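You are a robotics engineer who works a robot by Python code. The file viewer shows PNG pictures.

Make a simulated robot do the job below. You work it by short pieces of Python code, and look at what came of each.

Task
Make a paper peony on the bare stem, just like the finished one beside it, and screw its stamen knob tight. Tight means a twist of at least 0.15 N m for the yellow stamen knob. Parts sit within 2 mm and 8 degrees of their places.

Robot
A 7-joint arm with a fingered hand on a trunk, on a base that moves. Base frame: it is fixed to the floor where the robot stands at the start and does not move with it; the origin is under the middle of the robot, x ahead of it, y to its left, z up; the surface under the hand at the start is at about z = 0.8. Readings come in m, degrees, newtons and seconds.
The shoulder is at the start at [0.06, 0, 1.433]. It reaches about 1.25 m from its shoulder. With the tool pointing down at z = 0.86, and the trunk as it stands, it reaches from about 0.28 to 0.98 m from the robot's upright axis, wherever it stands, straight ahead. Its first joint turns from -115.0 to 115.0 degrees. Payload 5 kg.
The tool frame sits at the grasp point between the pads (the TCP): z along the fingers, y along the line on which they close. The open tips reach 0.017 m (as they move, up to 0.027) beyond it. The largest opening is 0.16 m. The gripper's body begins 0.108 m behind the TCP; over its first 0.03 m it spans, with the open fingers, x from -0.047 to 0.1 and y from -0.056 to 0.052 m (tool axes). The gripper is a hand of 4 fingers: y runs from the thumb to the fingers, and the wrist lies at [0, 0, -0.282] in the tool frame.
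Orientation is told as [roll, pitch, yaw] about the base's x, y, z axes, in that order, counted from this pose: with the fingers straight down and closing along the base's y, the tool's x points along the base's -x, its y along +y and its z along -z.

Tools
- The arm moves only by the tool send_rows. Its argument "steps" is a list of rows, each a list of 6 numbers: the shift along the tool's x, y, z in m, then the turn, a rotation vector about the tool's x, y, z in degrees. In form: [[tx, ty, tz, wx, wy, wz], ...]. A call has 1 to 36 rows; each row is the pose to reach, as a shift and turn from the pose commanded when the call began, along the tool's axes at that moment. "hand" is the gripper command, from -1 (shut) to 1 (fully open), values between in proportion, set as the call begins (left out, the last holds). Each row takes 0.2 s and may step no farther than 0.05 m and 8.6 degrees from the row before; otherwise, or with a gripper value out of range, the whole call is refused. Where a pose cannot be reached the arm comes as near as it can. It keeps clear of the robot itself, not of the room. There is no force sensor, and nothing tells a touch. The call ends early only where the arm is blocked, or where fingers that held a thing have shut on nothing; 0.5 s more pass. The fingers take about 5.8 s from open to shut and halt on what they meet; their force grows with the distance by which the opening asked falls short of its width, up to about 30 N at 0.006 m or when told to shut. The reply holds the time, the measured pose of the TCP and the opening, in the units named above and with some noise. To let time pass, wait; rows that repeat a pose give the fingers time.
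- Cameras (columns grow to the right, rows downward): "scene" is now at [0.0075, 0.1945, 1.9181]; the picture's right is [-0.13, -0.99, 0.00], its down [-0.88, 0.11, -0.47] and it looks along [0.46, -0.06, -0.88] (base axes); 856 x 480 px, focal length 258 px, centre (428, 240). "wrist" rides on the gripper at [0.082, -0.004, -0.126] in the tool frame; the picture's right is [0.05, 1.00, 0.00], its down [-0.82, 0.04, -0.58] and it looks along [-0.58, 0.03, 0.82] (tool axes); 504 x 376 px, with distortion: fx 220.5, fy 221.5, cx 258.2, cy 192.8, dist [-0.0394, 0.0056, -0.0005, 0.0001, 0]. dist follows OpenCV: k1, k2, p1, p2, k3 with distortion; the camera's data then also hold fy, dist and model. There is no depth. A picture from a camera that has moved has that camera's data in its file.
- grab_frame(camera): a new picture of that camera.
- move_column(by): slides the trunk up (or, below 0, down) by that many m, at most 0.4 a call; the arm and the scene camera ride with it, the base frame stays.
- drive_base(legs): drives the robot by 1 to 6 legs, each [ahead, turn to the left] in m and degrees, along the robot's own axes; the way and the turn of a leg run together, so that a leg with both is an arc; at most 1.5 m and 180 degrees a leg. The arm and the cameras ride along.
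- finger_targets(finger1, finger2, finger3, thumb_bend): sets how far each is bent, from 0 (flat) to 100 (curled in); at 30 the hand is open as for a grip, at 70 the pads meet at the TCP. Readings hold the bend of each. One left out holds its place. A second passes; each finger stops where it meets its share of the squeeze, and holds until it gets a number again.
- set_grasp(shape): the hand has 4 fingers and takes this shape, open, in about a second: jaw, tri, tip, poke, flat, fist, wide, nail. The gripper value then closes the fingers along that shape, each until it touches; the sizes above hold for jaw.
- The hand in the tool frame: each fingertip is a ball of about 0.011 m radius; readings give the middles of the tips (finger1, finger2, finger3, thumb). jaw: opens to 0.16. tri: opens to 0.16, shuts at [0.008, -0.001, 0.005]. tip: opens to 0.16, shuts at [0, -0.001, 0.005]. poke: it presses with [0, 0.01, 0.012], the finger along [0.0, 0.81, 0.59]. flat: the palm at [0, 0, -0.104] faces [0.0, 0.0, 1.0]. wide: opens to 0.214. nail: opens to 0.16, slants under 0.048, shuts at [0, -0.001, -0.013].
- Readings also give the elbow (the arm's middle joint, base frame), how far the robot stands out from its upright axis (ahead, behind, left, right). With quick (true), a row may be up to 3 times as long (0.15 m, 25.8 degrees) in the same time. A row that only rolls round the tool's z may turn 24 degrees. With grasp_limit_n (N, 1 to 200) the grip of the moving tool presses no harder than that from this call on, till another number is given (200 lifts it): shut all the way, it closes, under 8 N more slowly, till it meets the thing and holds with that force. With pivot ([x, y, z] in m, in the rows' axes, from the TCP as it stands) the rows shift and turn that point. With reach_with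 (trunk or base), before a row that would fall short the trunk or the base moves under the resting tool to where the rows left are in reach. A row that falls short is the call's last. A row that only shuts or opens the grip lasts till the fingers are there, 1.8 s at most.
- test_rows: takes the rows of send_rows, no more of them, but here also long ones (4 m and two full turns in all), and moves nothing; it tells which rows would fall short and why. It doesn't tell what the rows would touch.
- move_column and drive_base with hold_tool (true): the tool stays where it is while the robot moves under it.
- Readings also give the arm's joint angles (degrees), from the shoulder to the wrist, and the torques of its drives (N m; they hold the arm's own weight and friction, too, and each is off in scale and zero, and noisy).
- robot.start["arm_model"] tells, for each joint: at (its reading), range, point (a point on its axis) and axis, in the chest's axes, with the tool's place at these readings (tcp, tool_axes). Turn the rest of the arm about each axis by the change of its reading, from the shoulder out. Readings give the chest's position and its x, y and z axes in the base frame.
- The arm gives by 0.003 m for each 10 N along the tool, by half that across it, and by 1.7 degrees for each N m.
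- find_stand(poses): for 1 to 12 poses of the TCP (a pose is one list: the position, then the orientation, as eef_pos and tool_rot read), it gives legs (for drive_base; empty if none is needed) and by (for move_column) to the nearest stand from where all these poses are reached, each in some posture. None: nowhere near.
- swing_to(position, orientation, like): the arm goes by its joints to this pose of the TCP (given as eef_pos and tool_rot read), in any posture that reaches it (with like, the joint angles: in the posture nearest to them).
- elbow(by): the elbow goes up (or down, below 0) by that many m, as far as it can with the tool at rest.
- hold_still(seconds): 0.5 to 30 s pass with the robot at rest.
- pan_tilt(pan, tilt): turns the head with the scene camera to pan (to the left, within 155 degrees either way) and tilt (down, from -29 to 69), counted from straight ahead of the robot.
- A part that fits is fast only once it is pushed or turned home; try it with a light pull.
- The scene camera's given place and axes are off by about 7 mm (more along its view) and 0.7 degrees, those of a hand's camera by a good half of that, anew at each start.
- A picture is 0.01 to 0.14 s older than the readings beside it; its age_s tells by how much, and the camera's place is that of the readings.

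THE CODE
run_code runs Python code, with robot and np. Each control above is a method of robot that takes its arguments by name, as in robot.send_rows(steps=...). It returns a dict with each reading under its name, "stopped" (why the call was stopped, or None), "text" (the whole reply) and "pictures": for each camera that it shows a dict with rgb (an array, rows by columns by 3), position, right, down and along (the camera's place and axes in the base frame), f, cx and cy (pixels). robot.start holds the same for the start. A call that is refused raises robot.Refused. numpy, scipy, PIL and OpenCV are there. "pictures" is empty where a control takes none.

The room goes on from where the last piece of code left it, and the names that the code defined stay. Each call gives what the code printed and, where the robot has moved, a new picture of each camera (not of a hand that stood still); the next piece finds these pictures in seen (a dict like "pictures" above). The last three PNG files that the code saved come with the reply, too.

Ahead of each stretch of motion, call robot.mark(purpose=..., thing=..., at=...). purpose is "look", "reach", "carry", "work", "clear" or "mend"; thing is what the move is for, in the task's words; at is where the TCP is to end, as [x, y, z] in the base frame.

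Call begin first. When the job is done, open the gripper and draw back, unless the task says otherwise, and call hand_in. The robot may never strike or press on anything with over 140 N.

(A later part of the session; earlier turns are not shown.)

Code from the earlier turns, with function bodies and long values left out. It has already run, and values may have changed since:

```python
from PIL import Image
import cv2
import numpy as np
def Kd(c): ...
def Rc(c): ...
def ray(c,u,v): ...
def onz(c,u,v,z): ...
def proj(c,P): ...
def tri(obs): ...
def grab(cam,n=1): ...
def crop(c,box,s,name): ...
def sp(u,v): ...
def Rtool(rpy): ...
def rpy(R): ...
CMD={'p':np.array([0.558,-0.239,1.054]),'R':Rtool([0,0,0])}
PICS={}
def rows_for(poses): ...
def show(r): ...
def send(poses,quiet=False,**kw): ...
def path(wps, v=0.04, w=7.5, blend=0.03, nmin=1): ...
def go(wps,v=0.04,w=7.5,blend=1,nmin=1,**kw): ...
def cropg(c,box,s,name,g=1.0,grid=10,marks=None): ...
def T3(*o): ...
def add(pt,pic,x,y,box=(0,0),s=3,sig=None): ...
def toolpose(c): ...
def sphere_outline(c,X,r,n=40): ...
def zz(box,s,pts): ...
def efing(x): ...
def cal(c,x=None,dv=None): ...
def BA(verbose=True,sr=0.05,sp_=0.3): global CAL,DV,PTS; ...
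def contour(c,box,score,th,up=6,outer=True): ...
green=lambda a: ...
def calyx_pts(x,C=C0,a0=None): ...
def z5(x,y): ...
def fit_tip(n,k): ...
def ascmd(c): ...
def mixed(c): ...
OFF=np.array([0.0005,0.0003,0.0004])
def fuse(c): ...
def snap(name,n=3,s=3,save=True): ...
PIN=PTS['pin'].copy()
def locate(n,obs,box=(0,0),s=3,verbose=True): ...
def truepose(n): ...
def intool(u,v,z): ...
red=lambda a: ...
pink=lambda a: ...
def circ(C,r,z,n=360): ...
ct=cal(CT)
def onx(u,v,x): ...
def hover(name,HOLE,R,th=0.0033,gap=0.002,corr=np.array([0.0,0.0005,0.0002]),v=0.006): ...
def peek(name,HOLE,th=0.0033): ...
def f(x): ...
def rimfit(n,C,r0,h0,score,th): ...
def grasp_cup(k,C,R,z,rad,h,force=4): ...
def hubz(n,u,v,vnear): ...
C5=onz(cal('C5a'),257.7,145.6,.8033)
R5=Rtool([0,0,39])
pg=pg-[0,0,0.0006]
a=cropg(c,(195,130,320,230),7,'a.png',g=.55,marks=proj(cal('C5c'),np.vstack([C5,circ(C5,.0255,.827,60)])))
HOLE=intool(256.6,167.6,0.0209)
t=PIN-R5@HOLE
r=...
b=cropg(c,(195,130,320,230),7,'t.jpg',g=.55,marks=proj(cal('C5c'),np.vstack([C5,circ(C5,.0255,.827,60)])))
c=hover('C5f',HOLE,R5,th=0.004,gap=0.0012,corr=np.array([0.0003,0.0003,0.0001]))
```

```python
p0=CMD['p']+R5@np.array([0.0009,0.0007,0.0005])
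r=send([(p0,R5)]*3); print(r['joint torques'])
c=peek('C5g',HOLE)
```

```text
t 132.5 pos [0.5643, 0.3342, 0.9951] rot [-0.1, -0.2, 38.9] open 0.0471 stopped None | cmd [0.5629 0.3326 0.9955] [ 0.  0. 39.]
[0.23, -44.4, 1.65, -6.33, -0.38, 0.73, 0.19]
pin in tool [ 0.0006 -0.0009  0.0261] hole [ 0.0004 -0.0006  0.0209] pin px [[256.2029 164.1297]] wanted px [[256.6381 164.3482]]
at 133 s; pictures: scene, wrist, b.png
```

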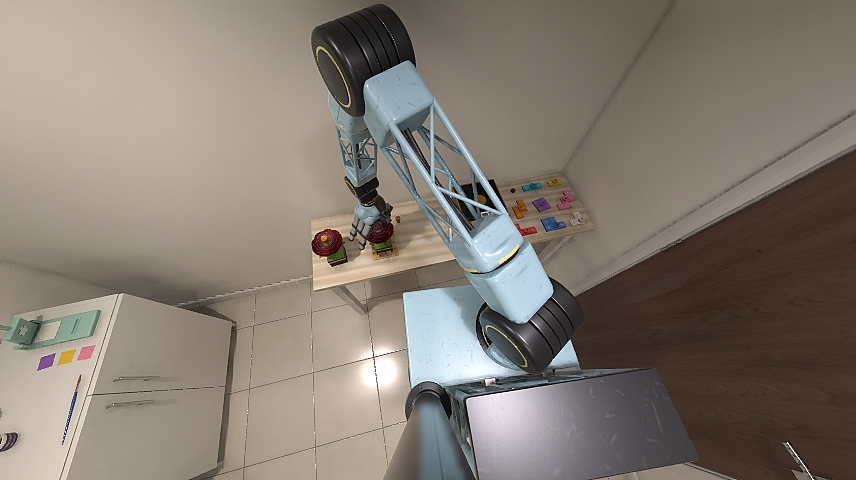

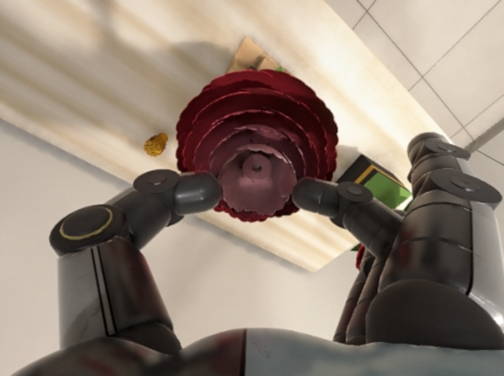

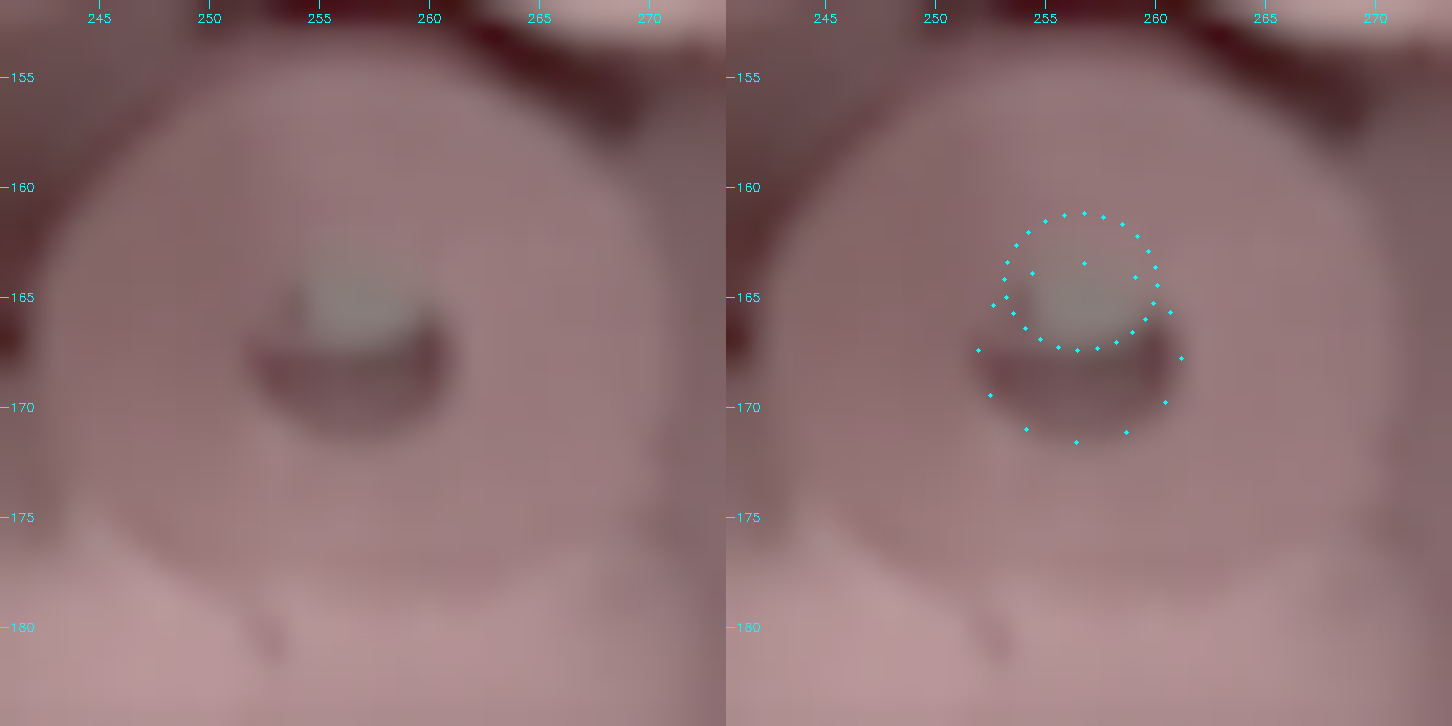

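```python
p0=CMD['p']+R5@np.array([0,0.0001,0])
r=send([(p0-[0,0,d],R5) for d in (.001,.0025,.004,.0055,.0068,.007)]); print(r['fingertips'],r['joint torques'])
c=peek('C5h',HOLE)
```

```text
t 133.8 pos [0.5645, 0.3349, 0.9892] rot [-0.1, -0.2, 38.9] open 0.0471 stopped None | cmd [0.5628 0.3327 0.9885] [ 0.  0. 39.]
[[0.0306, 0.1048, -0.0012], [0.0, 0.0326, -0.0125], [-0.0296, 0.1088, -0.0015], [-0.0004, -0.0353, -0.0142]] [-0.03, -44.45, 1.25, -5.6, -0.45, 0.61, 0.18]
pin in tool [ 0.0003 -0.0008  0.0184] hole [ 0.0004 -0.0006  0.0209] pin px [[256.2553 169.3715]] wanted px [[256.581  169.2232]]
at 134 s; pictures: scene, wrist, b.png
```

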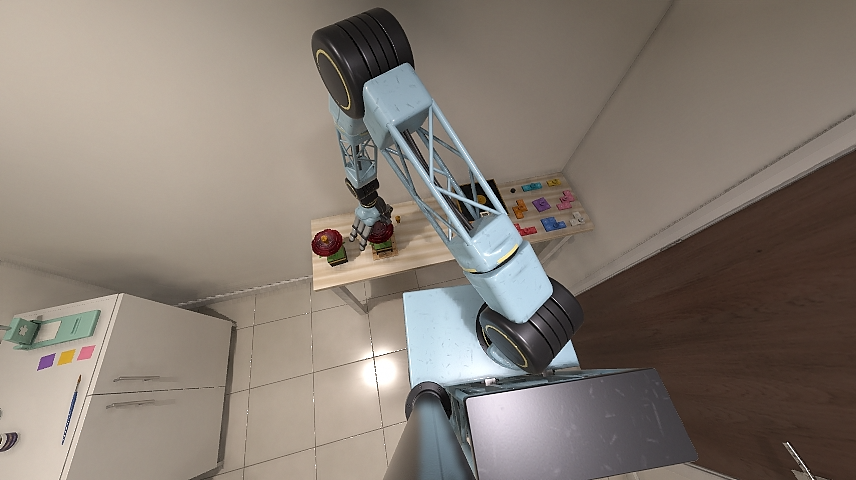

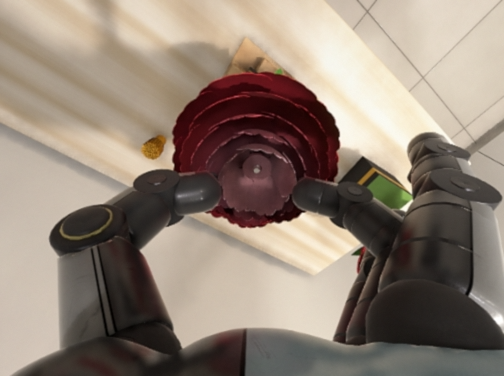

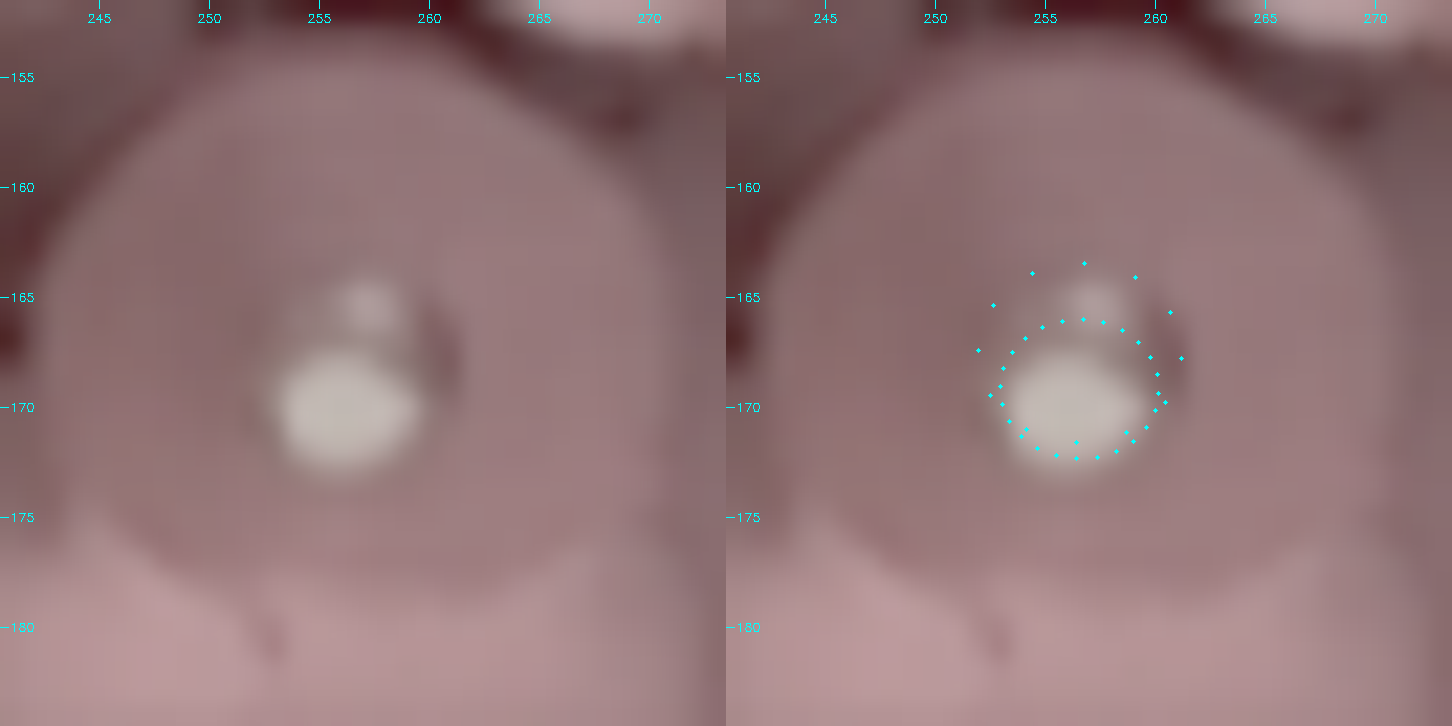

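```python
robot.mark(purpose='clear',thing='smallest petal layer',at=[p0[0],p0[1],1.03])
p0=CMD['p']+[0,0,0.0015]
r=send([(p0,R5)]*5,hand=-0.36,grasp_limit_n=10); print(r['fingertips'],r['joint torques'])
c=snap('C5i',n=6,save=False); b=cropg(c,(170,60,340,230),5,'t.jpg',g=.6,marks=proj(cal('C5i'),np.vstack([circ(PIN,.011,.959,16),circ(PIN,.0255,.955+.027,60)])))
a=cropg(c,(239,145,273,179),25,'t.jpg',g=.5,grid=5)
Image.fromarray(np.hstack([a,b])).save('b.png')
ims=[cv2.resize(cropg(PICS[n],b_,14,'t.jpg',g=.7,grid=5),(560,630)) for n,b_ in (('G4',(332,202,372,247)),('C5a',(281,294,321,339)),('C1a',(143,233,183,278)))]
Image.fromarray(np.hstack(ims)).save('a.png')
```

```text
t 135.3 pos [0.5634, 0.3349, 0.9911] rot [0.0, -0.2, 38.9] open 0.0506 stopped None | cmd [0.5628 0.3327 0.99  ] [ 0.  0. 39.]
[[0.03, 0.1221, -0.0131], [0.0008, 0.0355, -0.0097], [-0.0294, 0.1214, -0.0127], [0.0, -0.037, -0.0119]] [0.37, -43.48, 1.32, -5.81, -0.43, 0.62, 0.1]
at 136 s; pictures: scene, wrist, b.png, a.png
```

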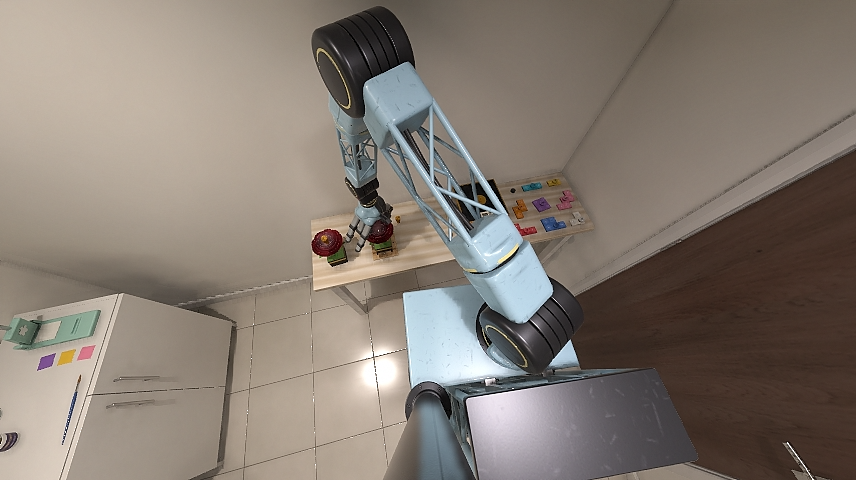

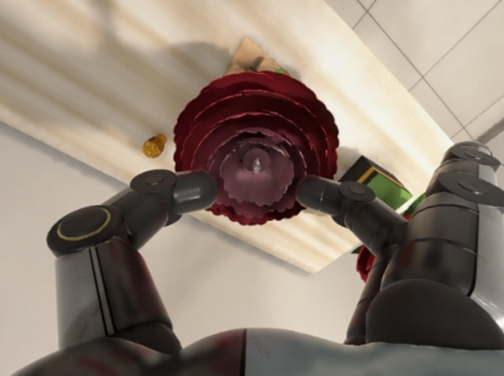

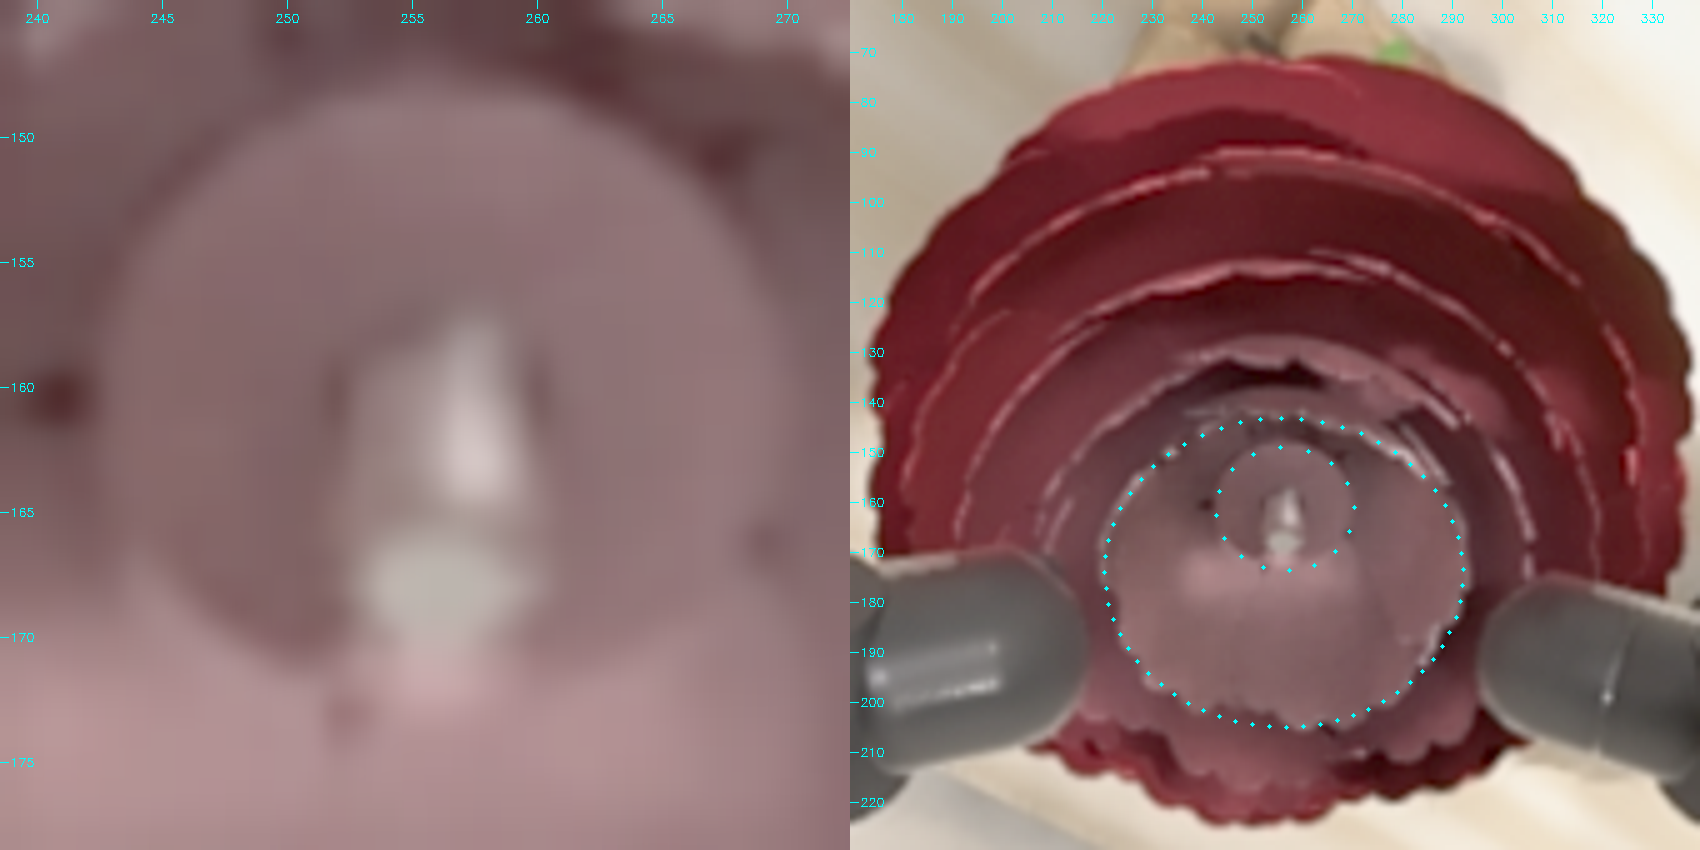

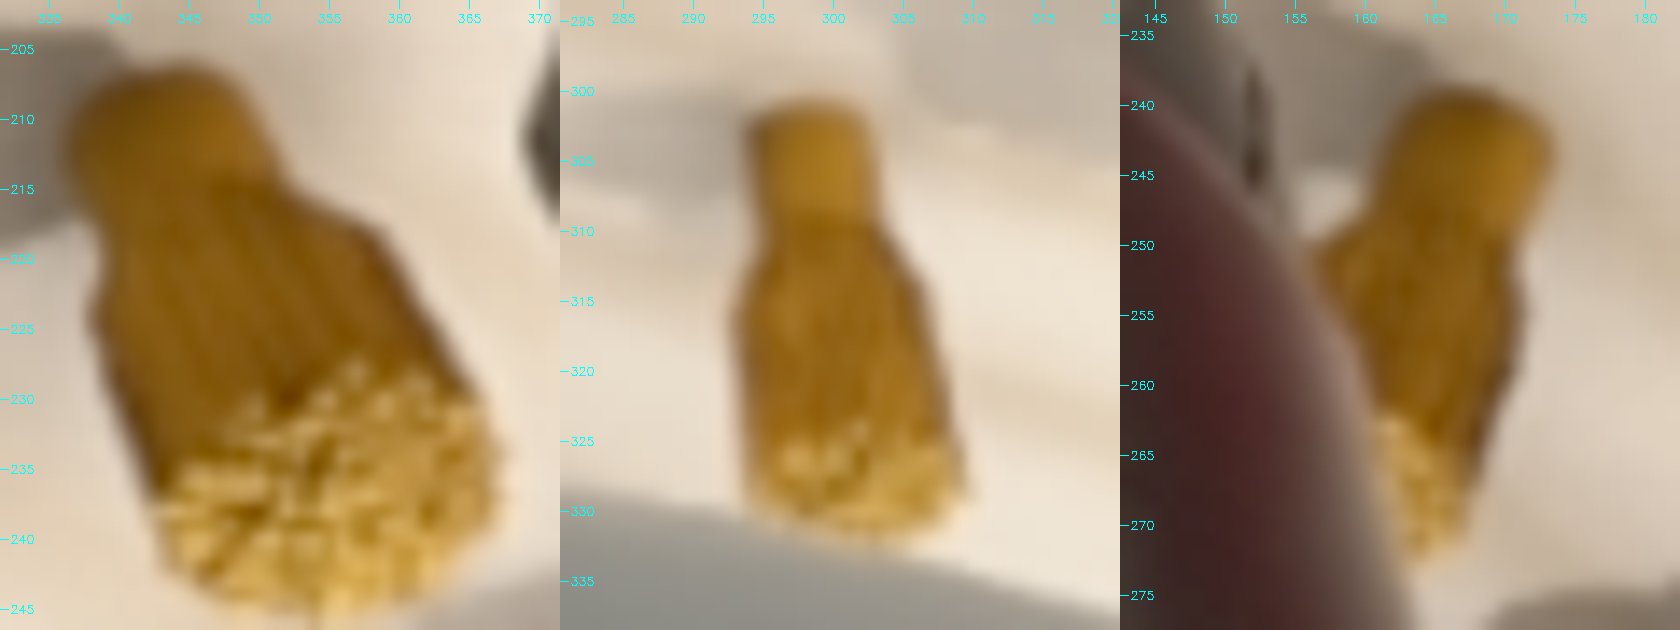

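```python
print('hub5',hubz('C5i',256.1,168.3,147.8))
KN=np.array([0.6946,0.2521])
def knob_pts(C,z0,x):
    return np.vstack([circ(C,x[0],z0,24),circ(C,x[1],z0+x[2],24),circ(C,x[3],z0+x[4],24)])
ks=[.0075,.0108,.019,.0115,.040]
ims=[cv2.resize(cropg(PICS[n],b_,14,'t.jpg',g=.7,grid=5,marks=proj(cal(n),knob_pts(KN,.7997,ks))),(560,630)) for n,b_ in (('G4',(332,202,372,247)),('C5a',(281,294,321,339)),('C1a',(143,233,183,278)))]
Image.fromarray(np.hstack(ims)).save('a.png')
p0=CMD['p'].copy()
for psi in (105,115,125):
    RK=Rtool([0,0,psi])
    wp=[([p0[0],p0[1],1.025],R5),([0.705,0.225,1.02],RK),([0.703,0.228,0.91],RK),([KN[0],KN[1],0.865],RK)]
    print(psi,robot.test_rows(steps=rows_for(path(wp,v=0.03)))['text'])
print(r['text'])
```

```text
hub5 0.9574181280463423
105 every row is in reach
fingertips at the last pose, as now bent (base frame): [[0.585, 0.192, 0.878], [0.66, 0.243, 0.874], [0.569, 0.249, 0.878], [0.732, 0.262, 0.877]]
115 every row is in reach
fingertips at the last pose, as now bent (base frame): [[0.597, 0.174, 0.878], [0.663, 0.237, 0.874], [0.571, 0.228, 0.878], [0.73, 0.268, 0.877]]
125 every row is in reach
fingertips at the last pose, as now bent (base frame): [[0.612, 0.158, 0.878], [0.666, 0.232, 0.874], [0.577, 0.206, 0.878], [0.726, 0.274, 0.877]]
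t: 135.3
eef_pos: [0.5634, 0.3349, 0.9911]
tool_rot: [0.0, -0.2, 38.9]
opening: 0.0506
shape: nail
bend: [3.0, 61.0, 4.0, 46.0]
fingertips: [[0.03, 0.1221, -0.0131], [0.0008, 0.0355, -0.0097], [-0.0294, 0.1214, -0.0127], [0.0, -0.037, -0.0119]]
joint angles: [-33.6, 52.9, -0.1, 109.8, 0.2, 17.0, -95.6]
joint torques: [0.37, -43.48, 1.32, -5.81, -0.43, 0.62, 0.1]
elbow: [0.414, 0.2347, 1.7001]
joints allow a turn about the tool's z of: [320.0, -130.0]
trunk travel left (down, up): [-0.788, 0.202]
robot x, y, heading: [-0.0004, -0.0009, -0.1]
stands out: [0.636, 0.31, 0.466, 0.35]
chest position: [0.0009, -0.0006, 1.4337]
chest axes: [[1.0, 0.0, 0.0], [0.0, 1.0, -0.0002], [0.0, 0.0002, 1.0]]
head pan, tilt: [-7.3, 62.2]
at 136 s; pictures: scene, wrist, a.png
```

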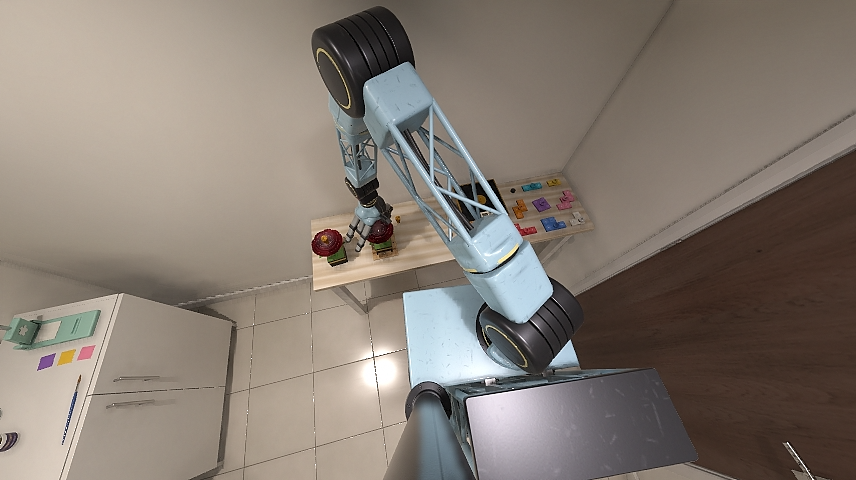

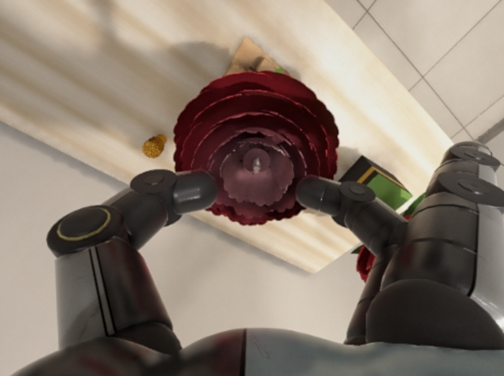

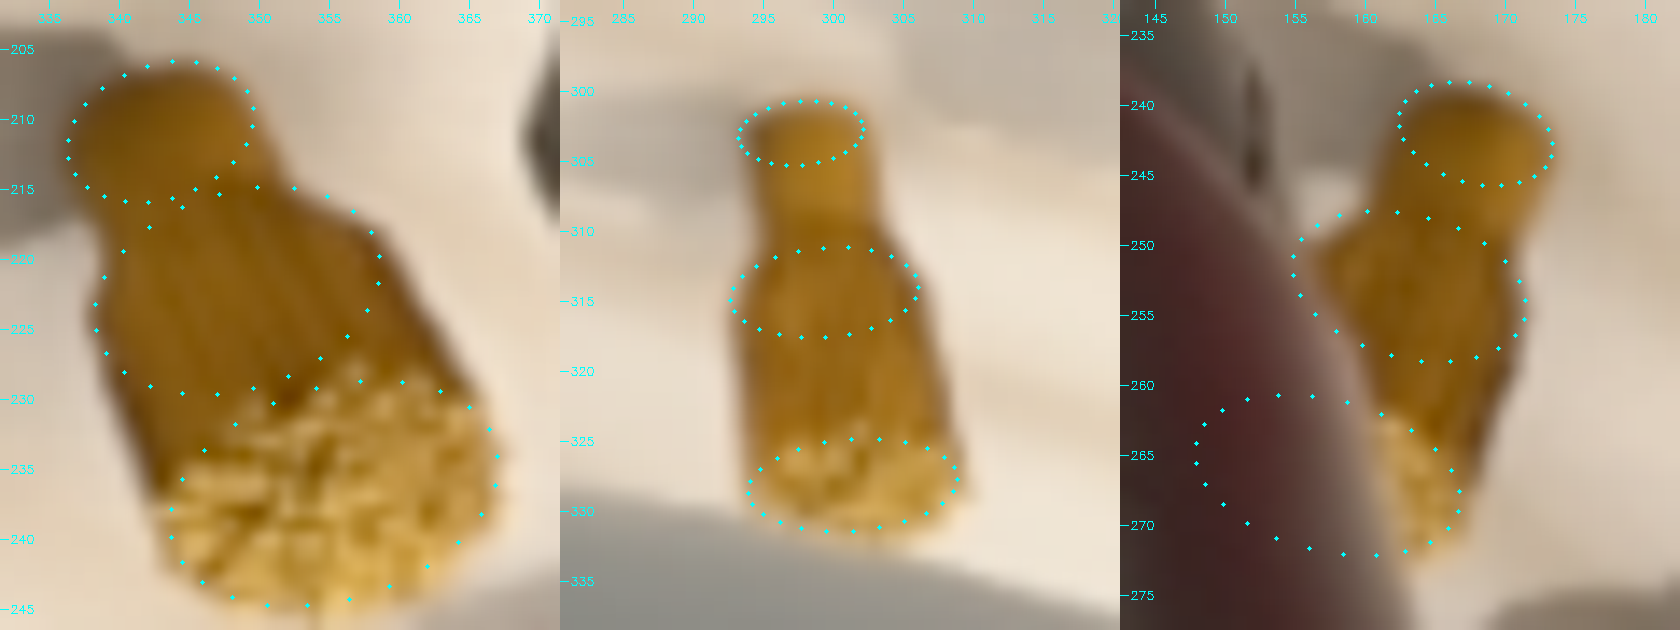

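```python
RK=Rtool([0,0,110])
robot.mark(purpose='reach',thing='yellow stamen knob',at=[KN[0],KN[1],0.822])
r=go([([p0[0],p0[1],1.025],R5),([0.705,0.225,1.02],RK),([0.703,0.228,0.90],RK),([KN[0]+.002,KN[1]-.005,0.86],RK)],v=[0.02,0.03,0.03,0.02],w=8); print(r['joint angles'],r['fingertips'])
c=snap('K0',n=4)
cropg(c,(225,125,295,195),12,'a.png',g=.6,grid=5,marks=proj(cal('K0'),knob_pts(KN,.7997,ks)));
```

```text
t 139.8 pos [0.6976, 0.2483, 0.8588] rot [0.1, -0.2, 109.9] open 0.0506 stopped None | cmd [0.6966 0.2471 0.86  ] [  0.   0. 110.]
[-10.7, 71.9, 14.4, 89.3, -35.9, 23.6, -151.0] [[0.03, 0.1217, -0.0122], [0.0003, 0.0359, -0.009], [-0.0304, 0.1247, -0.0149], [-0.0003, -0.0387, -0.0111]]
at 140 s; pictures: scene, wrist, K0.png, a.png
```

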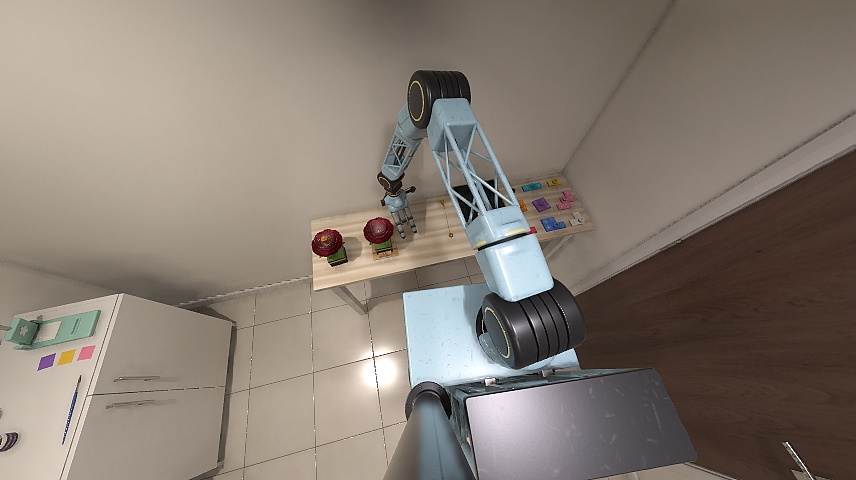

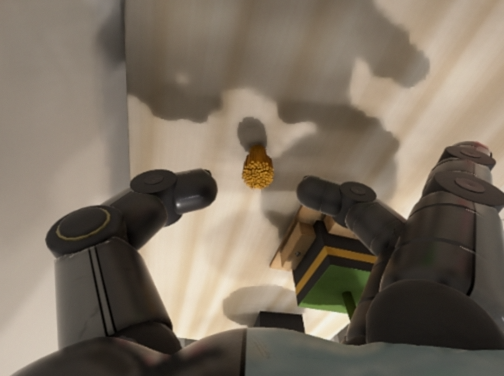

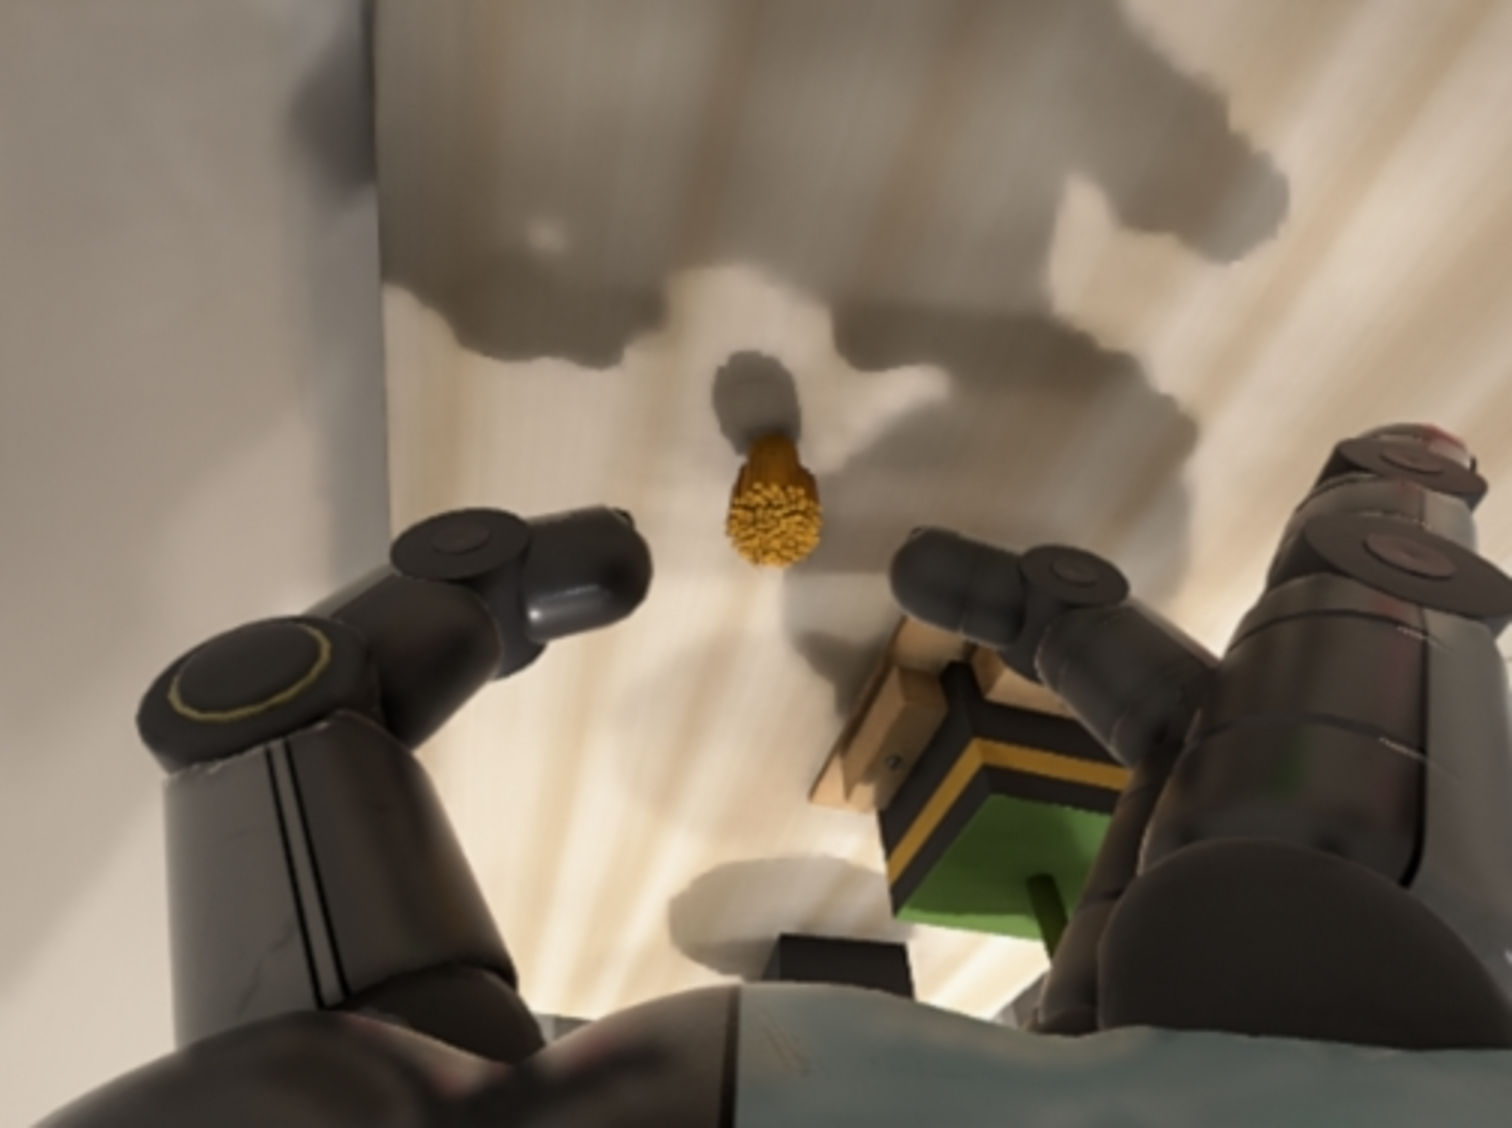

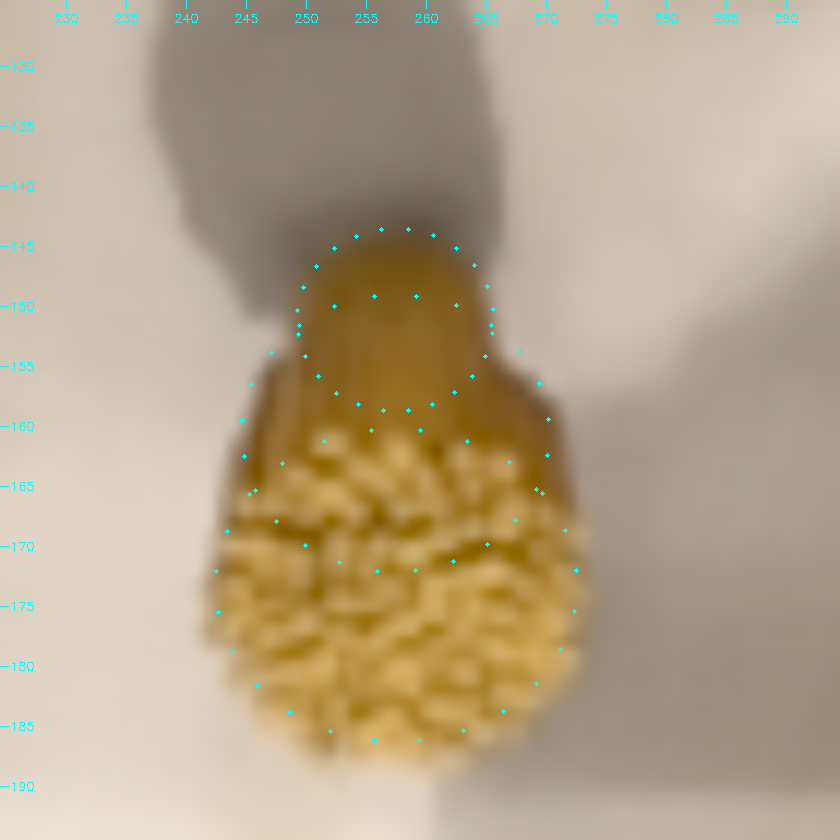

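```python
c=snap('K0',n=12,save=False)
tiles=[]
for n in ('L3','L2','C5i','P4','C1i','L1','C1d','K0'):
    cc=cal(n); q=proj(cc,knob_pts(KN,.7997,ks)); m=(q.min(0)+q.max(0))/2; h=int((q.max(0)-q.min(0)).max()/2+4); b=(int(m[0])-h,int(m[1])-h,int(m[0])+h,int(m[1])+h)
    d=cc['position'][:2]-KN; im=cv2.resize(cropg(PICS[n],b,12,'t.jpg',g=.55,grid=0,marks=q[24:48]),(420,420)); cv2.putText(im,'%s %d'%(n,np.degrees(np.arctan2(d[1],d[0]))%360),(5,20),0,.7,(0,0,255),2); tiles.append(im)
Image.fromarray(np.vstack([np.hstack(tiles[:4]),np.hstack(tiles[4:])])).save('a.png')
```

```text
at 140 s; pictures: a.png
```

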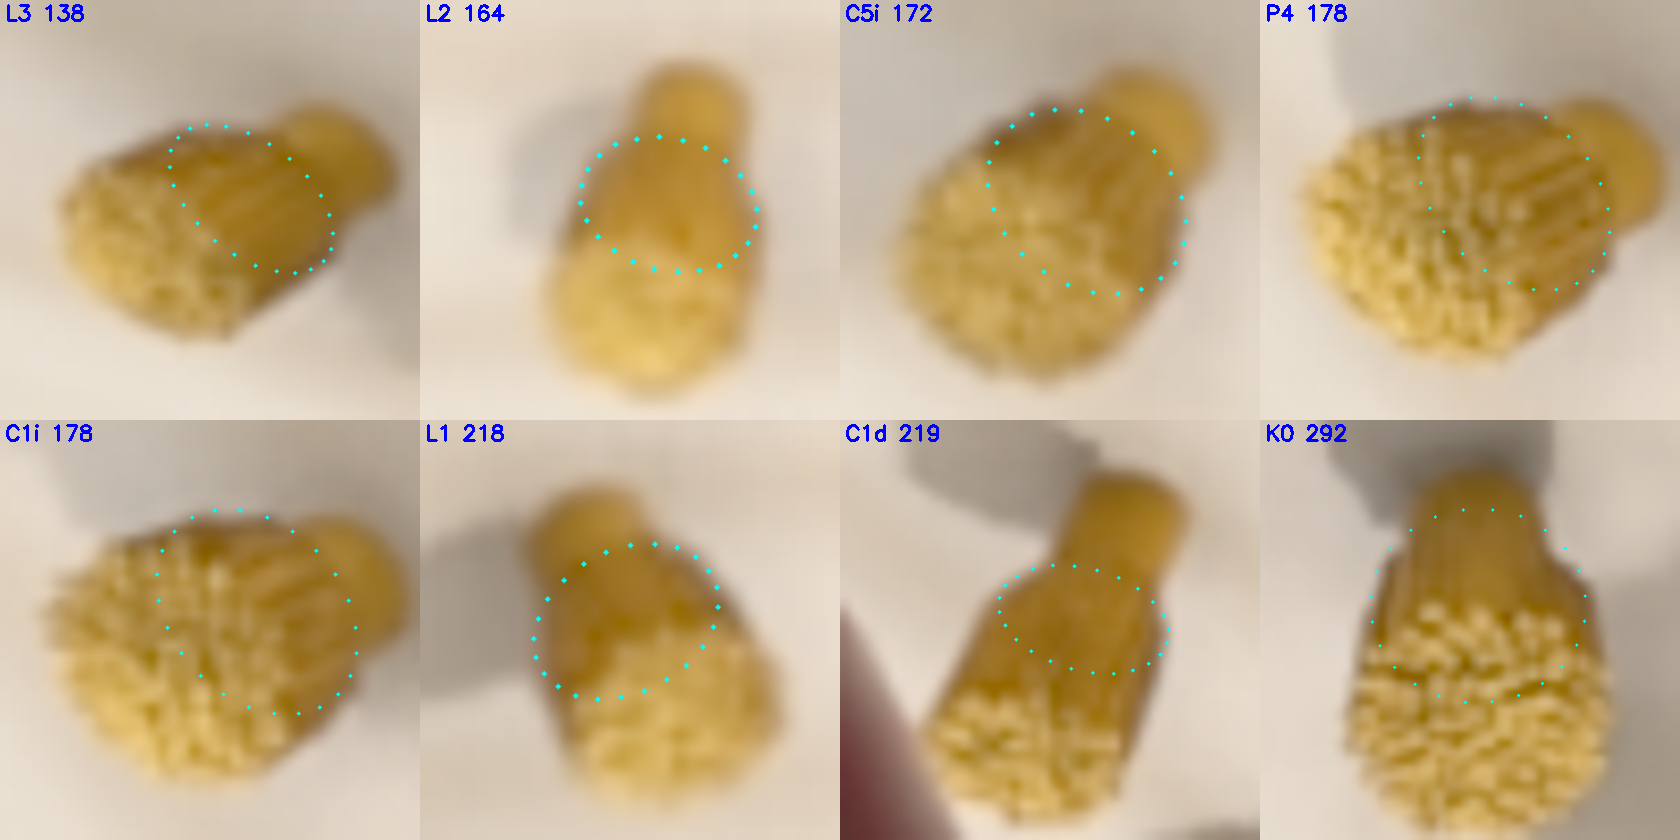

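```python
pg=np.r_[KN,0.822]-OFF+RK@np.array([-0.0004,0.0,0])
r=go([(pg+[0,0,0.015],RK),(pg,RK)],v=[0.008,0.006],hand=-0.6); print(r['fingertips'],r['joint torques'])
c=snap('K1',n=4,save=False); p,R=truepose('K1'); print(p,R.T@(np.r_[KN,.7997]-p))
cropg(c,(215,140,300,230),11,'a.png',g=.55,grid=5,marks=proj(ct,np.vstack([circ([0,0],.0075,p[2]-.7997,24),circ([0,0],.012,p[2]-.8405,24)])));
```

```text
t 141.9 pos [0.695, 0.2517, 0.8218] rot [0.1, -0.2, 110.0] open 0.0314 stopped None | cmd [0.694  0.2522 0.8216] [  0.   0. 110.]
[[0.0292, 0.1252, -0.0148], [0.0006, 0.0268, -0.0117], [-0.0301, 0.1228, -0.0136], [0.0, -0.0278, -0.014]] [-0.47, -49.93, 6.89, -5.8, -0.45, 0.95, 0.16]
[0.6943 0.2523 0.8221] [ 0.0003 -0.0003  0.0224]
at 142 s; pictures: scene, wrist, a.png
```

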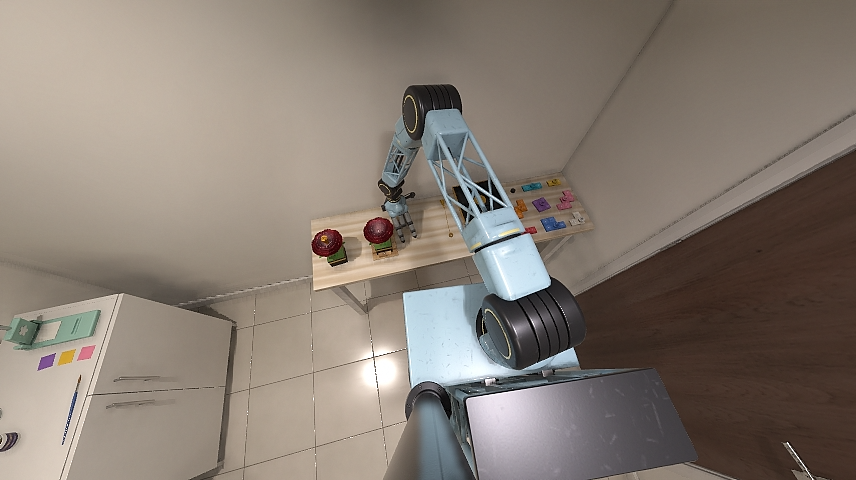

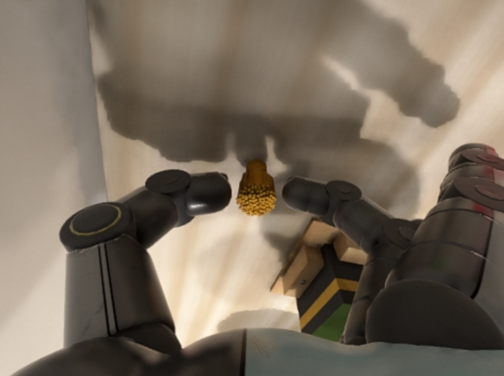

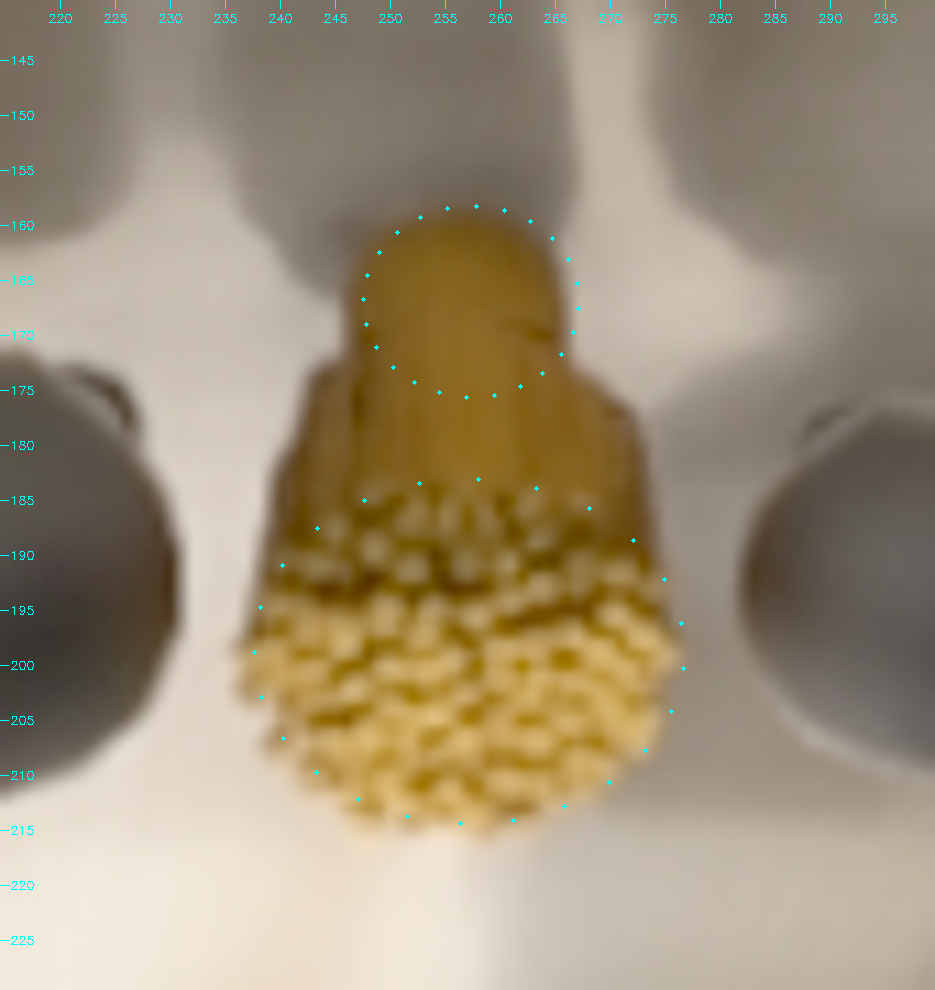

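```python
mk0=proj(ct,np.vstack([circ([-.0002,-.0008],.0075,.0224,24),circ([-.0002,-.0008],.012,-.0184,24)]))
r=send([(pg,RK)],hand=-1,grasp_limit_n=7); print(r['bend'],r['fingertips'])
c=snap('K2',n=3,save=False); a=cropg(c,(220,145,295,225),11,'t.jpg',g=.55,grid=5,marks=mk0)
robot.mark(purpose='carry',thing='yellow stamen knob',at=[PIN[0],PIN[1],0.992])
if 0.016<r['opening']<0.027:
    r=go([(pg+[0,0,.008],RK),(pg+[0.002,-.005,.035],RK)],v=[0.004,0.012]); print(r['bend'],r['fingertips'])
c=snap('K3',n=3,save=False); b=cropg(c,(220,145,295,225),11,'t.jpg',g=.55,grid=5,marks=mk0)
Image.fromarray(np.hstack([a,b])).save('a.png')
```

```text
t 143.2 pos [0.6949, 0.252, 0.8217] rot [0.1, -0.2, 109.9] open 0.0208 stopped None | cmd [0.694  0.2522 0.8216] [  0.   0. 110.]
[12.0, 71.0, 15.0, 55.0] [[0.0306, 0.1137, -0.006], [0.0005, 0.0202, -0.0115], [-0.0296, 0.1071, -0.0008], [0.0005, -0.024, -0.0138]]
t 145.2 pos [0.6961, 0.2467, 0.8567] rot [0.0, -0.2, 109.9] open 0.0203 stopped None | cmd [0.696  0.2472 0.8566] [  0.   0. 110.]
[23.0, 71.0, 18.0, 55.0] [[0.0302, 0.0986, 0.0025], [0.0005, 0.0202, -0.0115], [-0.03, 0.1024, 0.0013], [0.0005, -0.024, -0.0138]]
at 145 s; pictures: scene, wrist, a.png
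```

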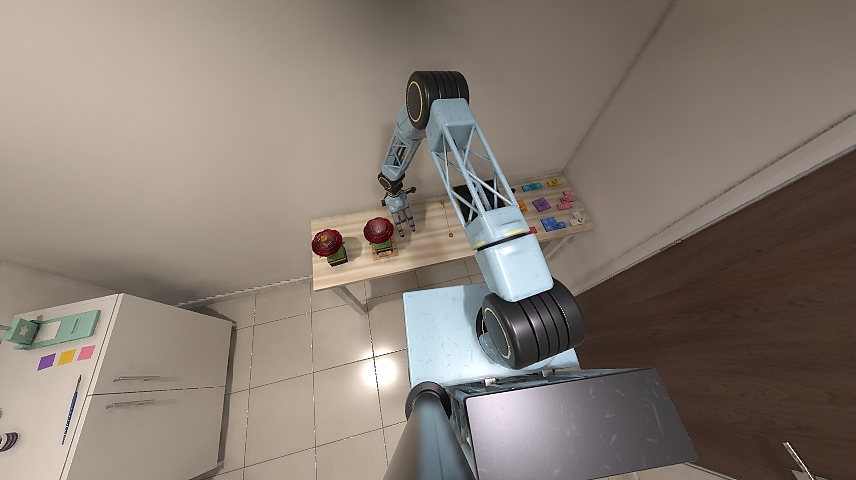

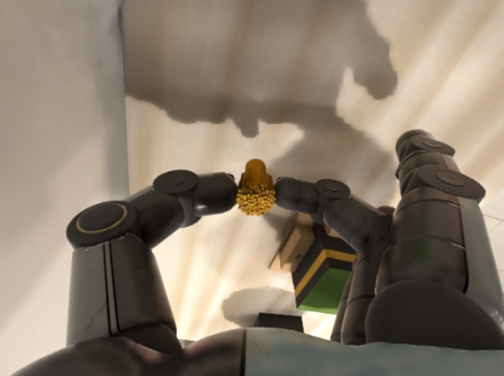

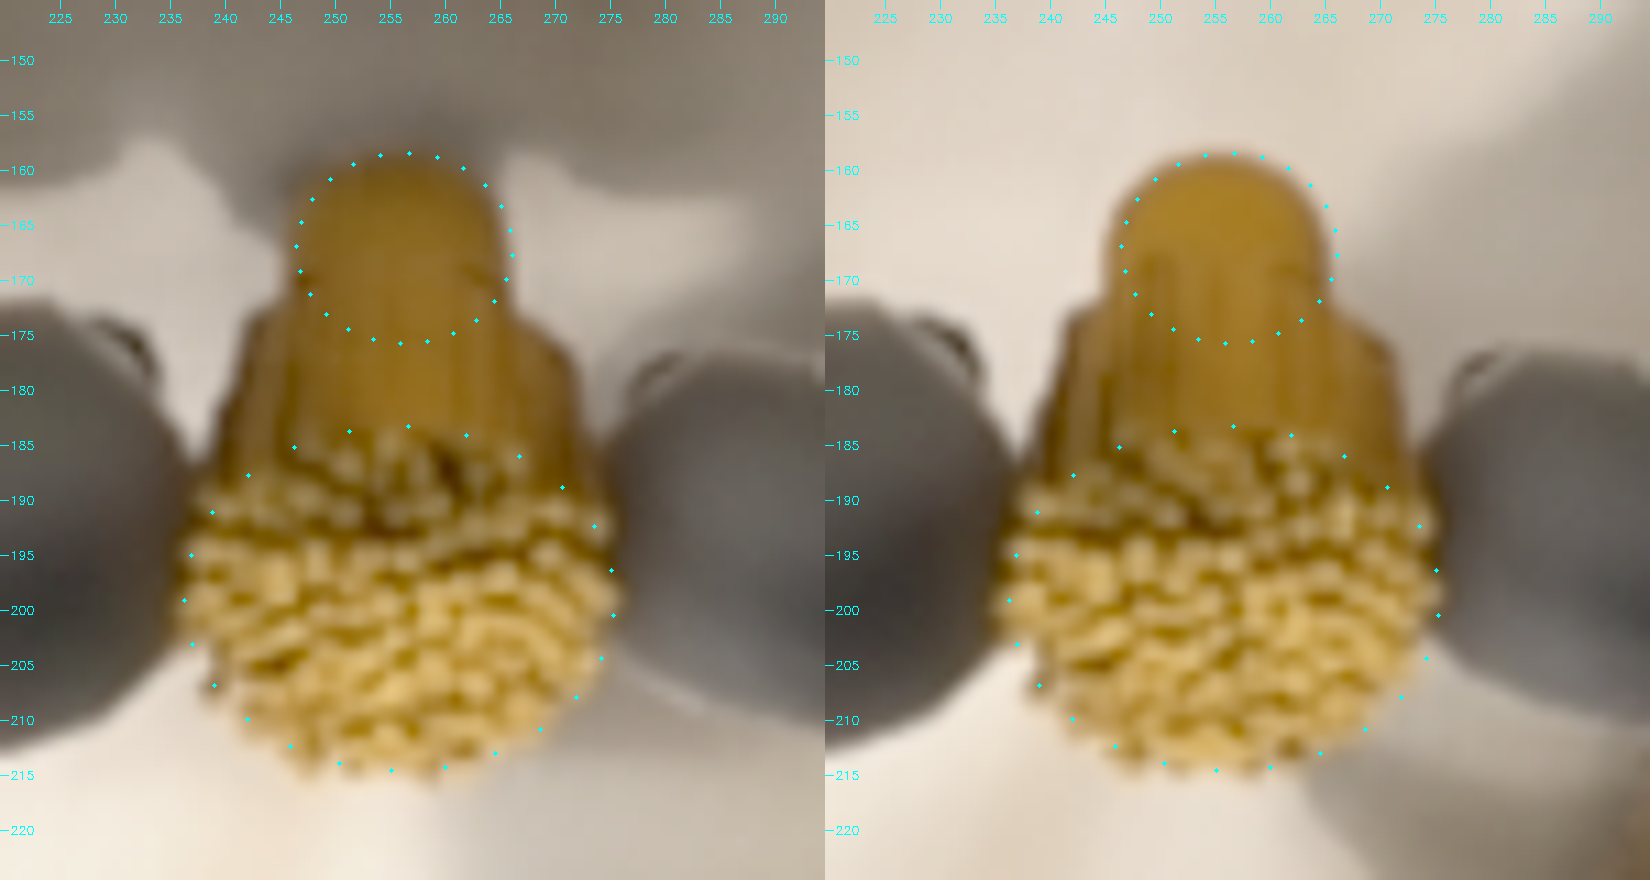

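```python
KB=np.array([-0.0002,-0.0016,0.0224]); t=PIN-RK@KB
r=go([([0.703,0.228,0.91],RK),([0.70,0.232,1.015],RK),([0.63,0.285,1.028],RK),([t[0],t[1],1.02],RK)],v=[0.022,0.028,0.028,0.022]); print(r['bend'],r['fingertips'],r['joint angles'],r['text'].split('joints allow')[1].split('\n')[0])
c=snap('K4',n=8,save=False); p,R=truepose('K4'); pt=R.T@(PIN-p); print(pt,proj(ct,pt),proj(ct,np.r_[KB[:2],pt[2]]))
mk0=proj(ct,np.vstack([circ(KB,.0075,.0224,24),circ([-.0002,-.001],.012,-.0184,24)]))
a=cropg(c,(215,115,300,220),8,'t.jpg',g=.55,grid=5,marks=mk0)
b=cropg(c,(238,128,273,163),24,'t.jpg',g=.5,grid=5,marks=proj(ct,np.vstack([circ(KB,.0027,pt[2],16),circ(KB,.011,pt[2]+.011,32)])))
Image.fromarray(np.hstack([a,b])).save('a.png')
```

```text
t 148.7 pos [0.5648, 0.3315, 1.0191] rot [0.0, -0.1, 109.9] open 0.0203 stopped None | cmd [0.563  0.3315 1.02  ] [  0.   0. 110.]
[23.0, 71.0, 18.0, 55.0] [[0.0302, 0.0986, 0.0025], [0.0005, 0.0202, -0.0115], [-0.03, 0.1024, 0.0013], [0.0005, -0.024, -0.0138]] [-21.1, 51.2, 15.2, 110.8, -32.6, 22.2, -138.5]  a turn about the tool's z of: [360.0, -60.0]
[ 0.0002 -0.0014  0.0502] [[255.867  151.2327]] [[255.5953 151.6448]]
at 149 s; pictures: scene, wrist, a.png
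```

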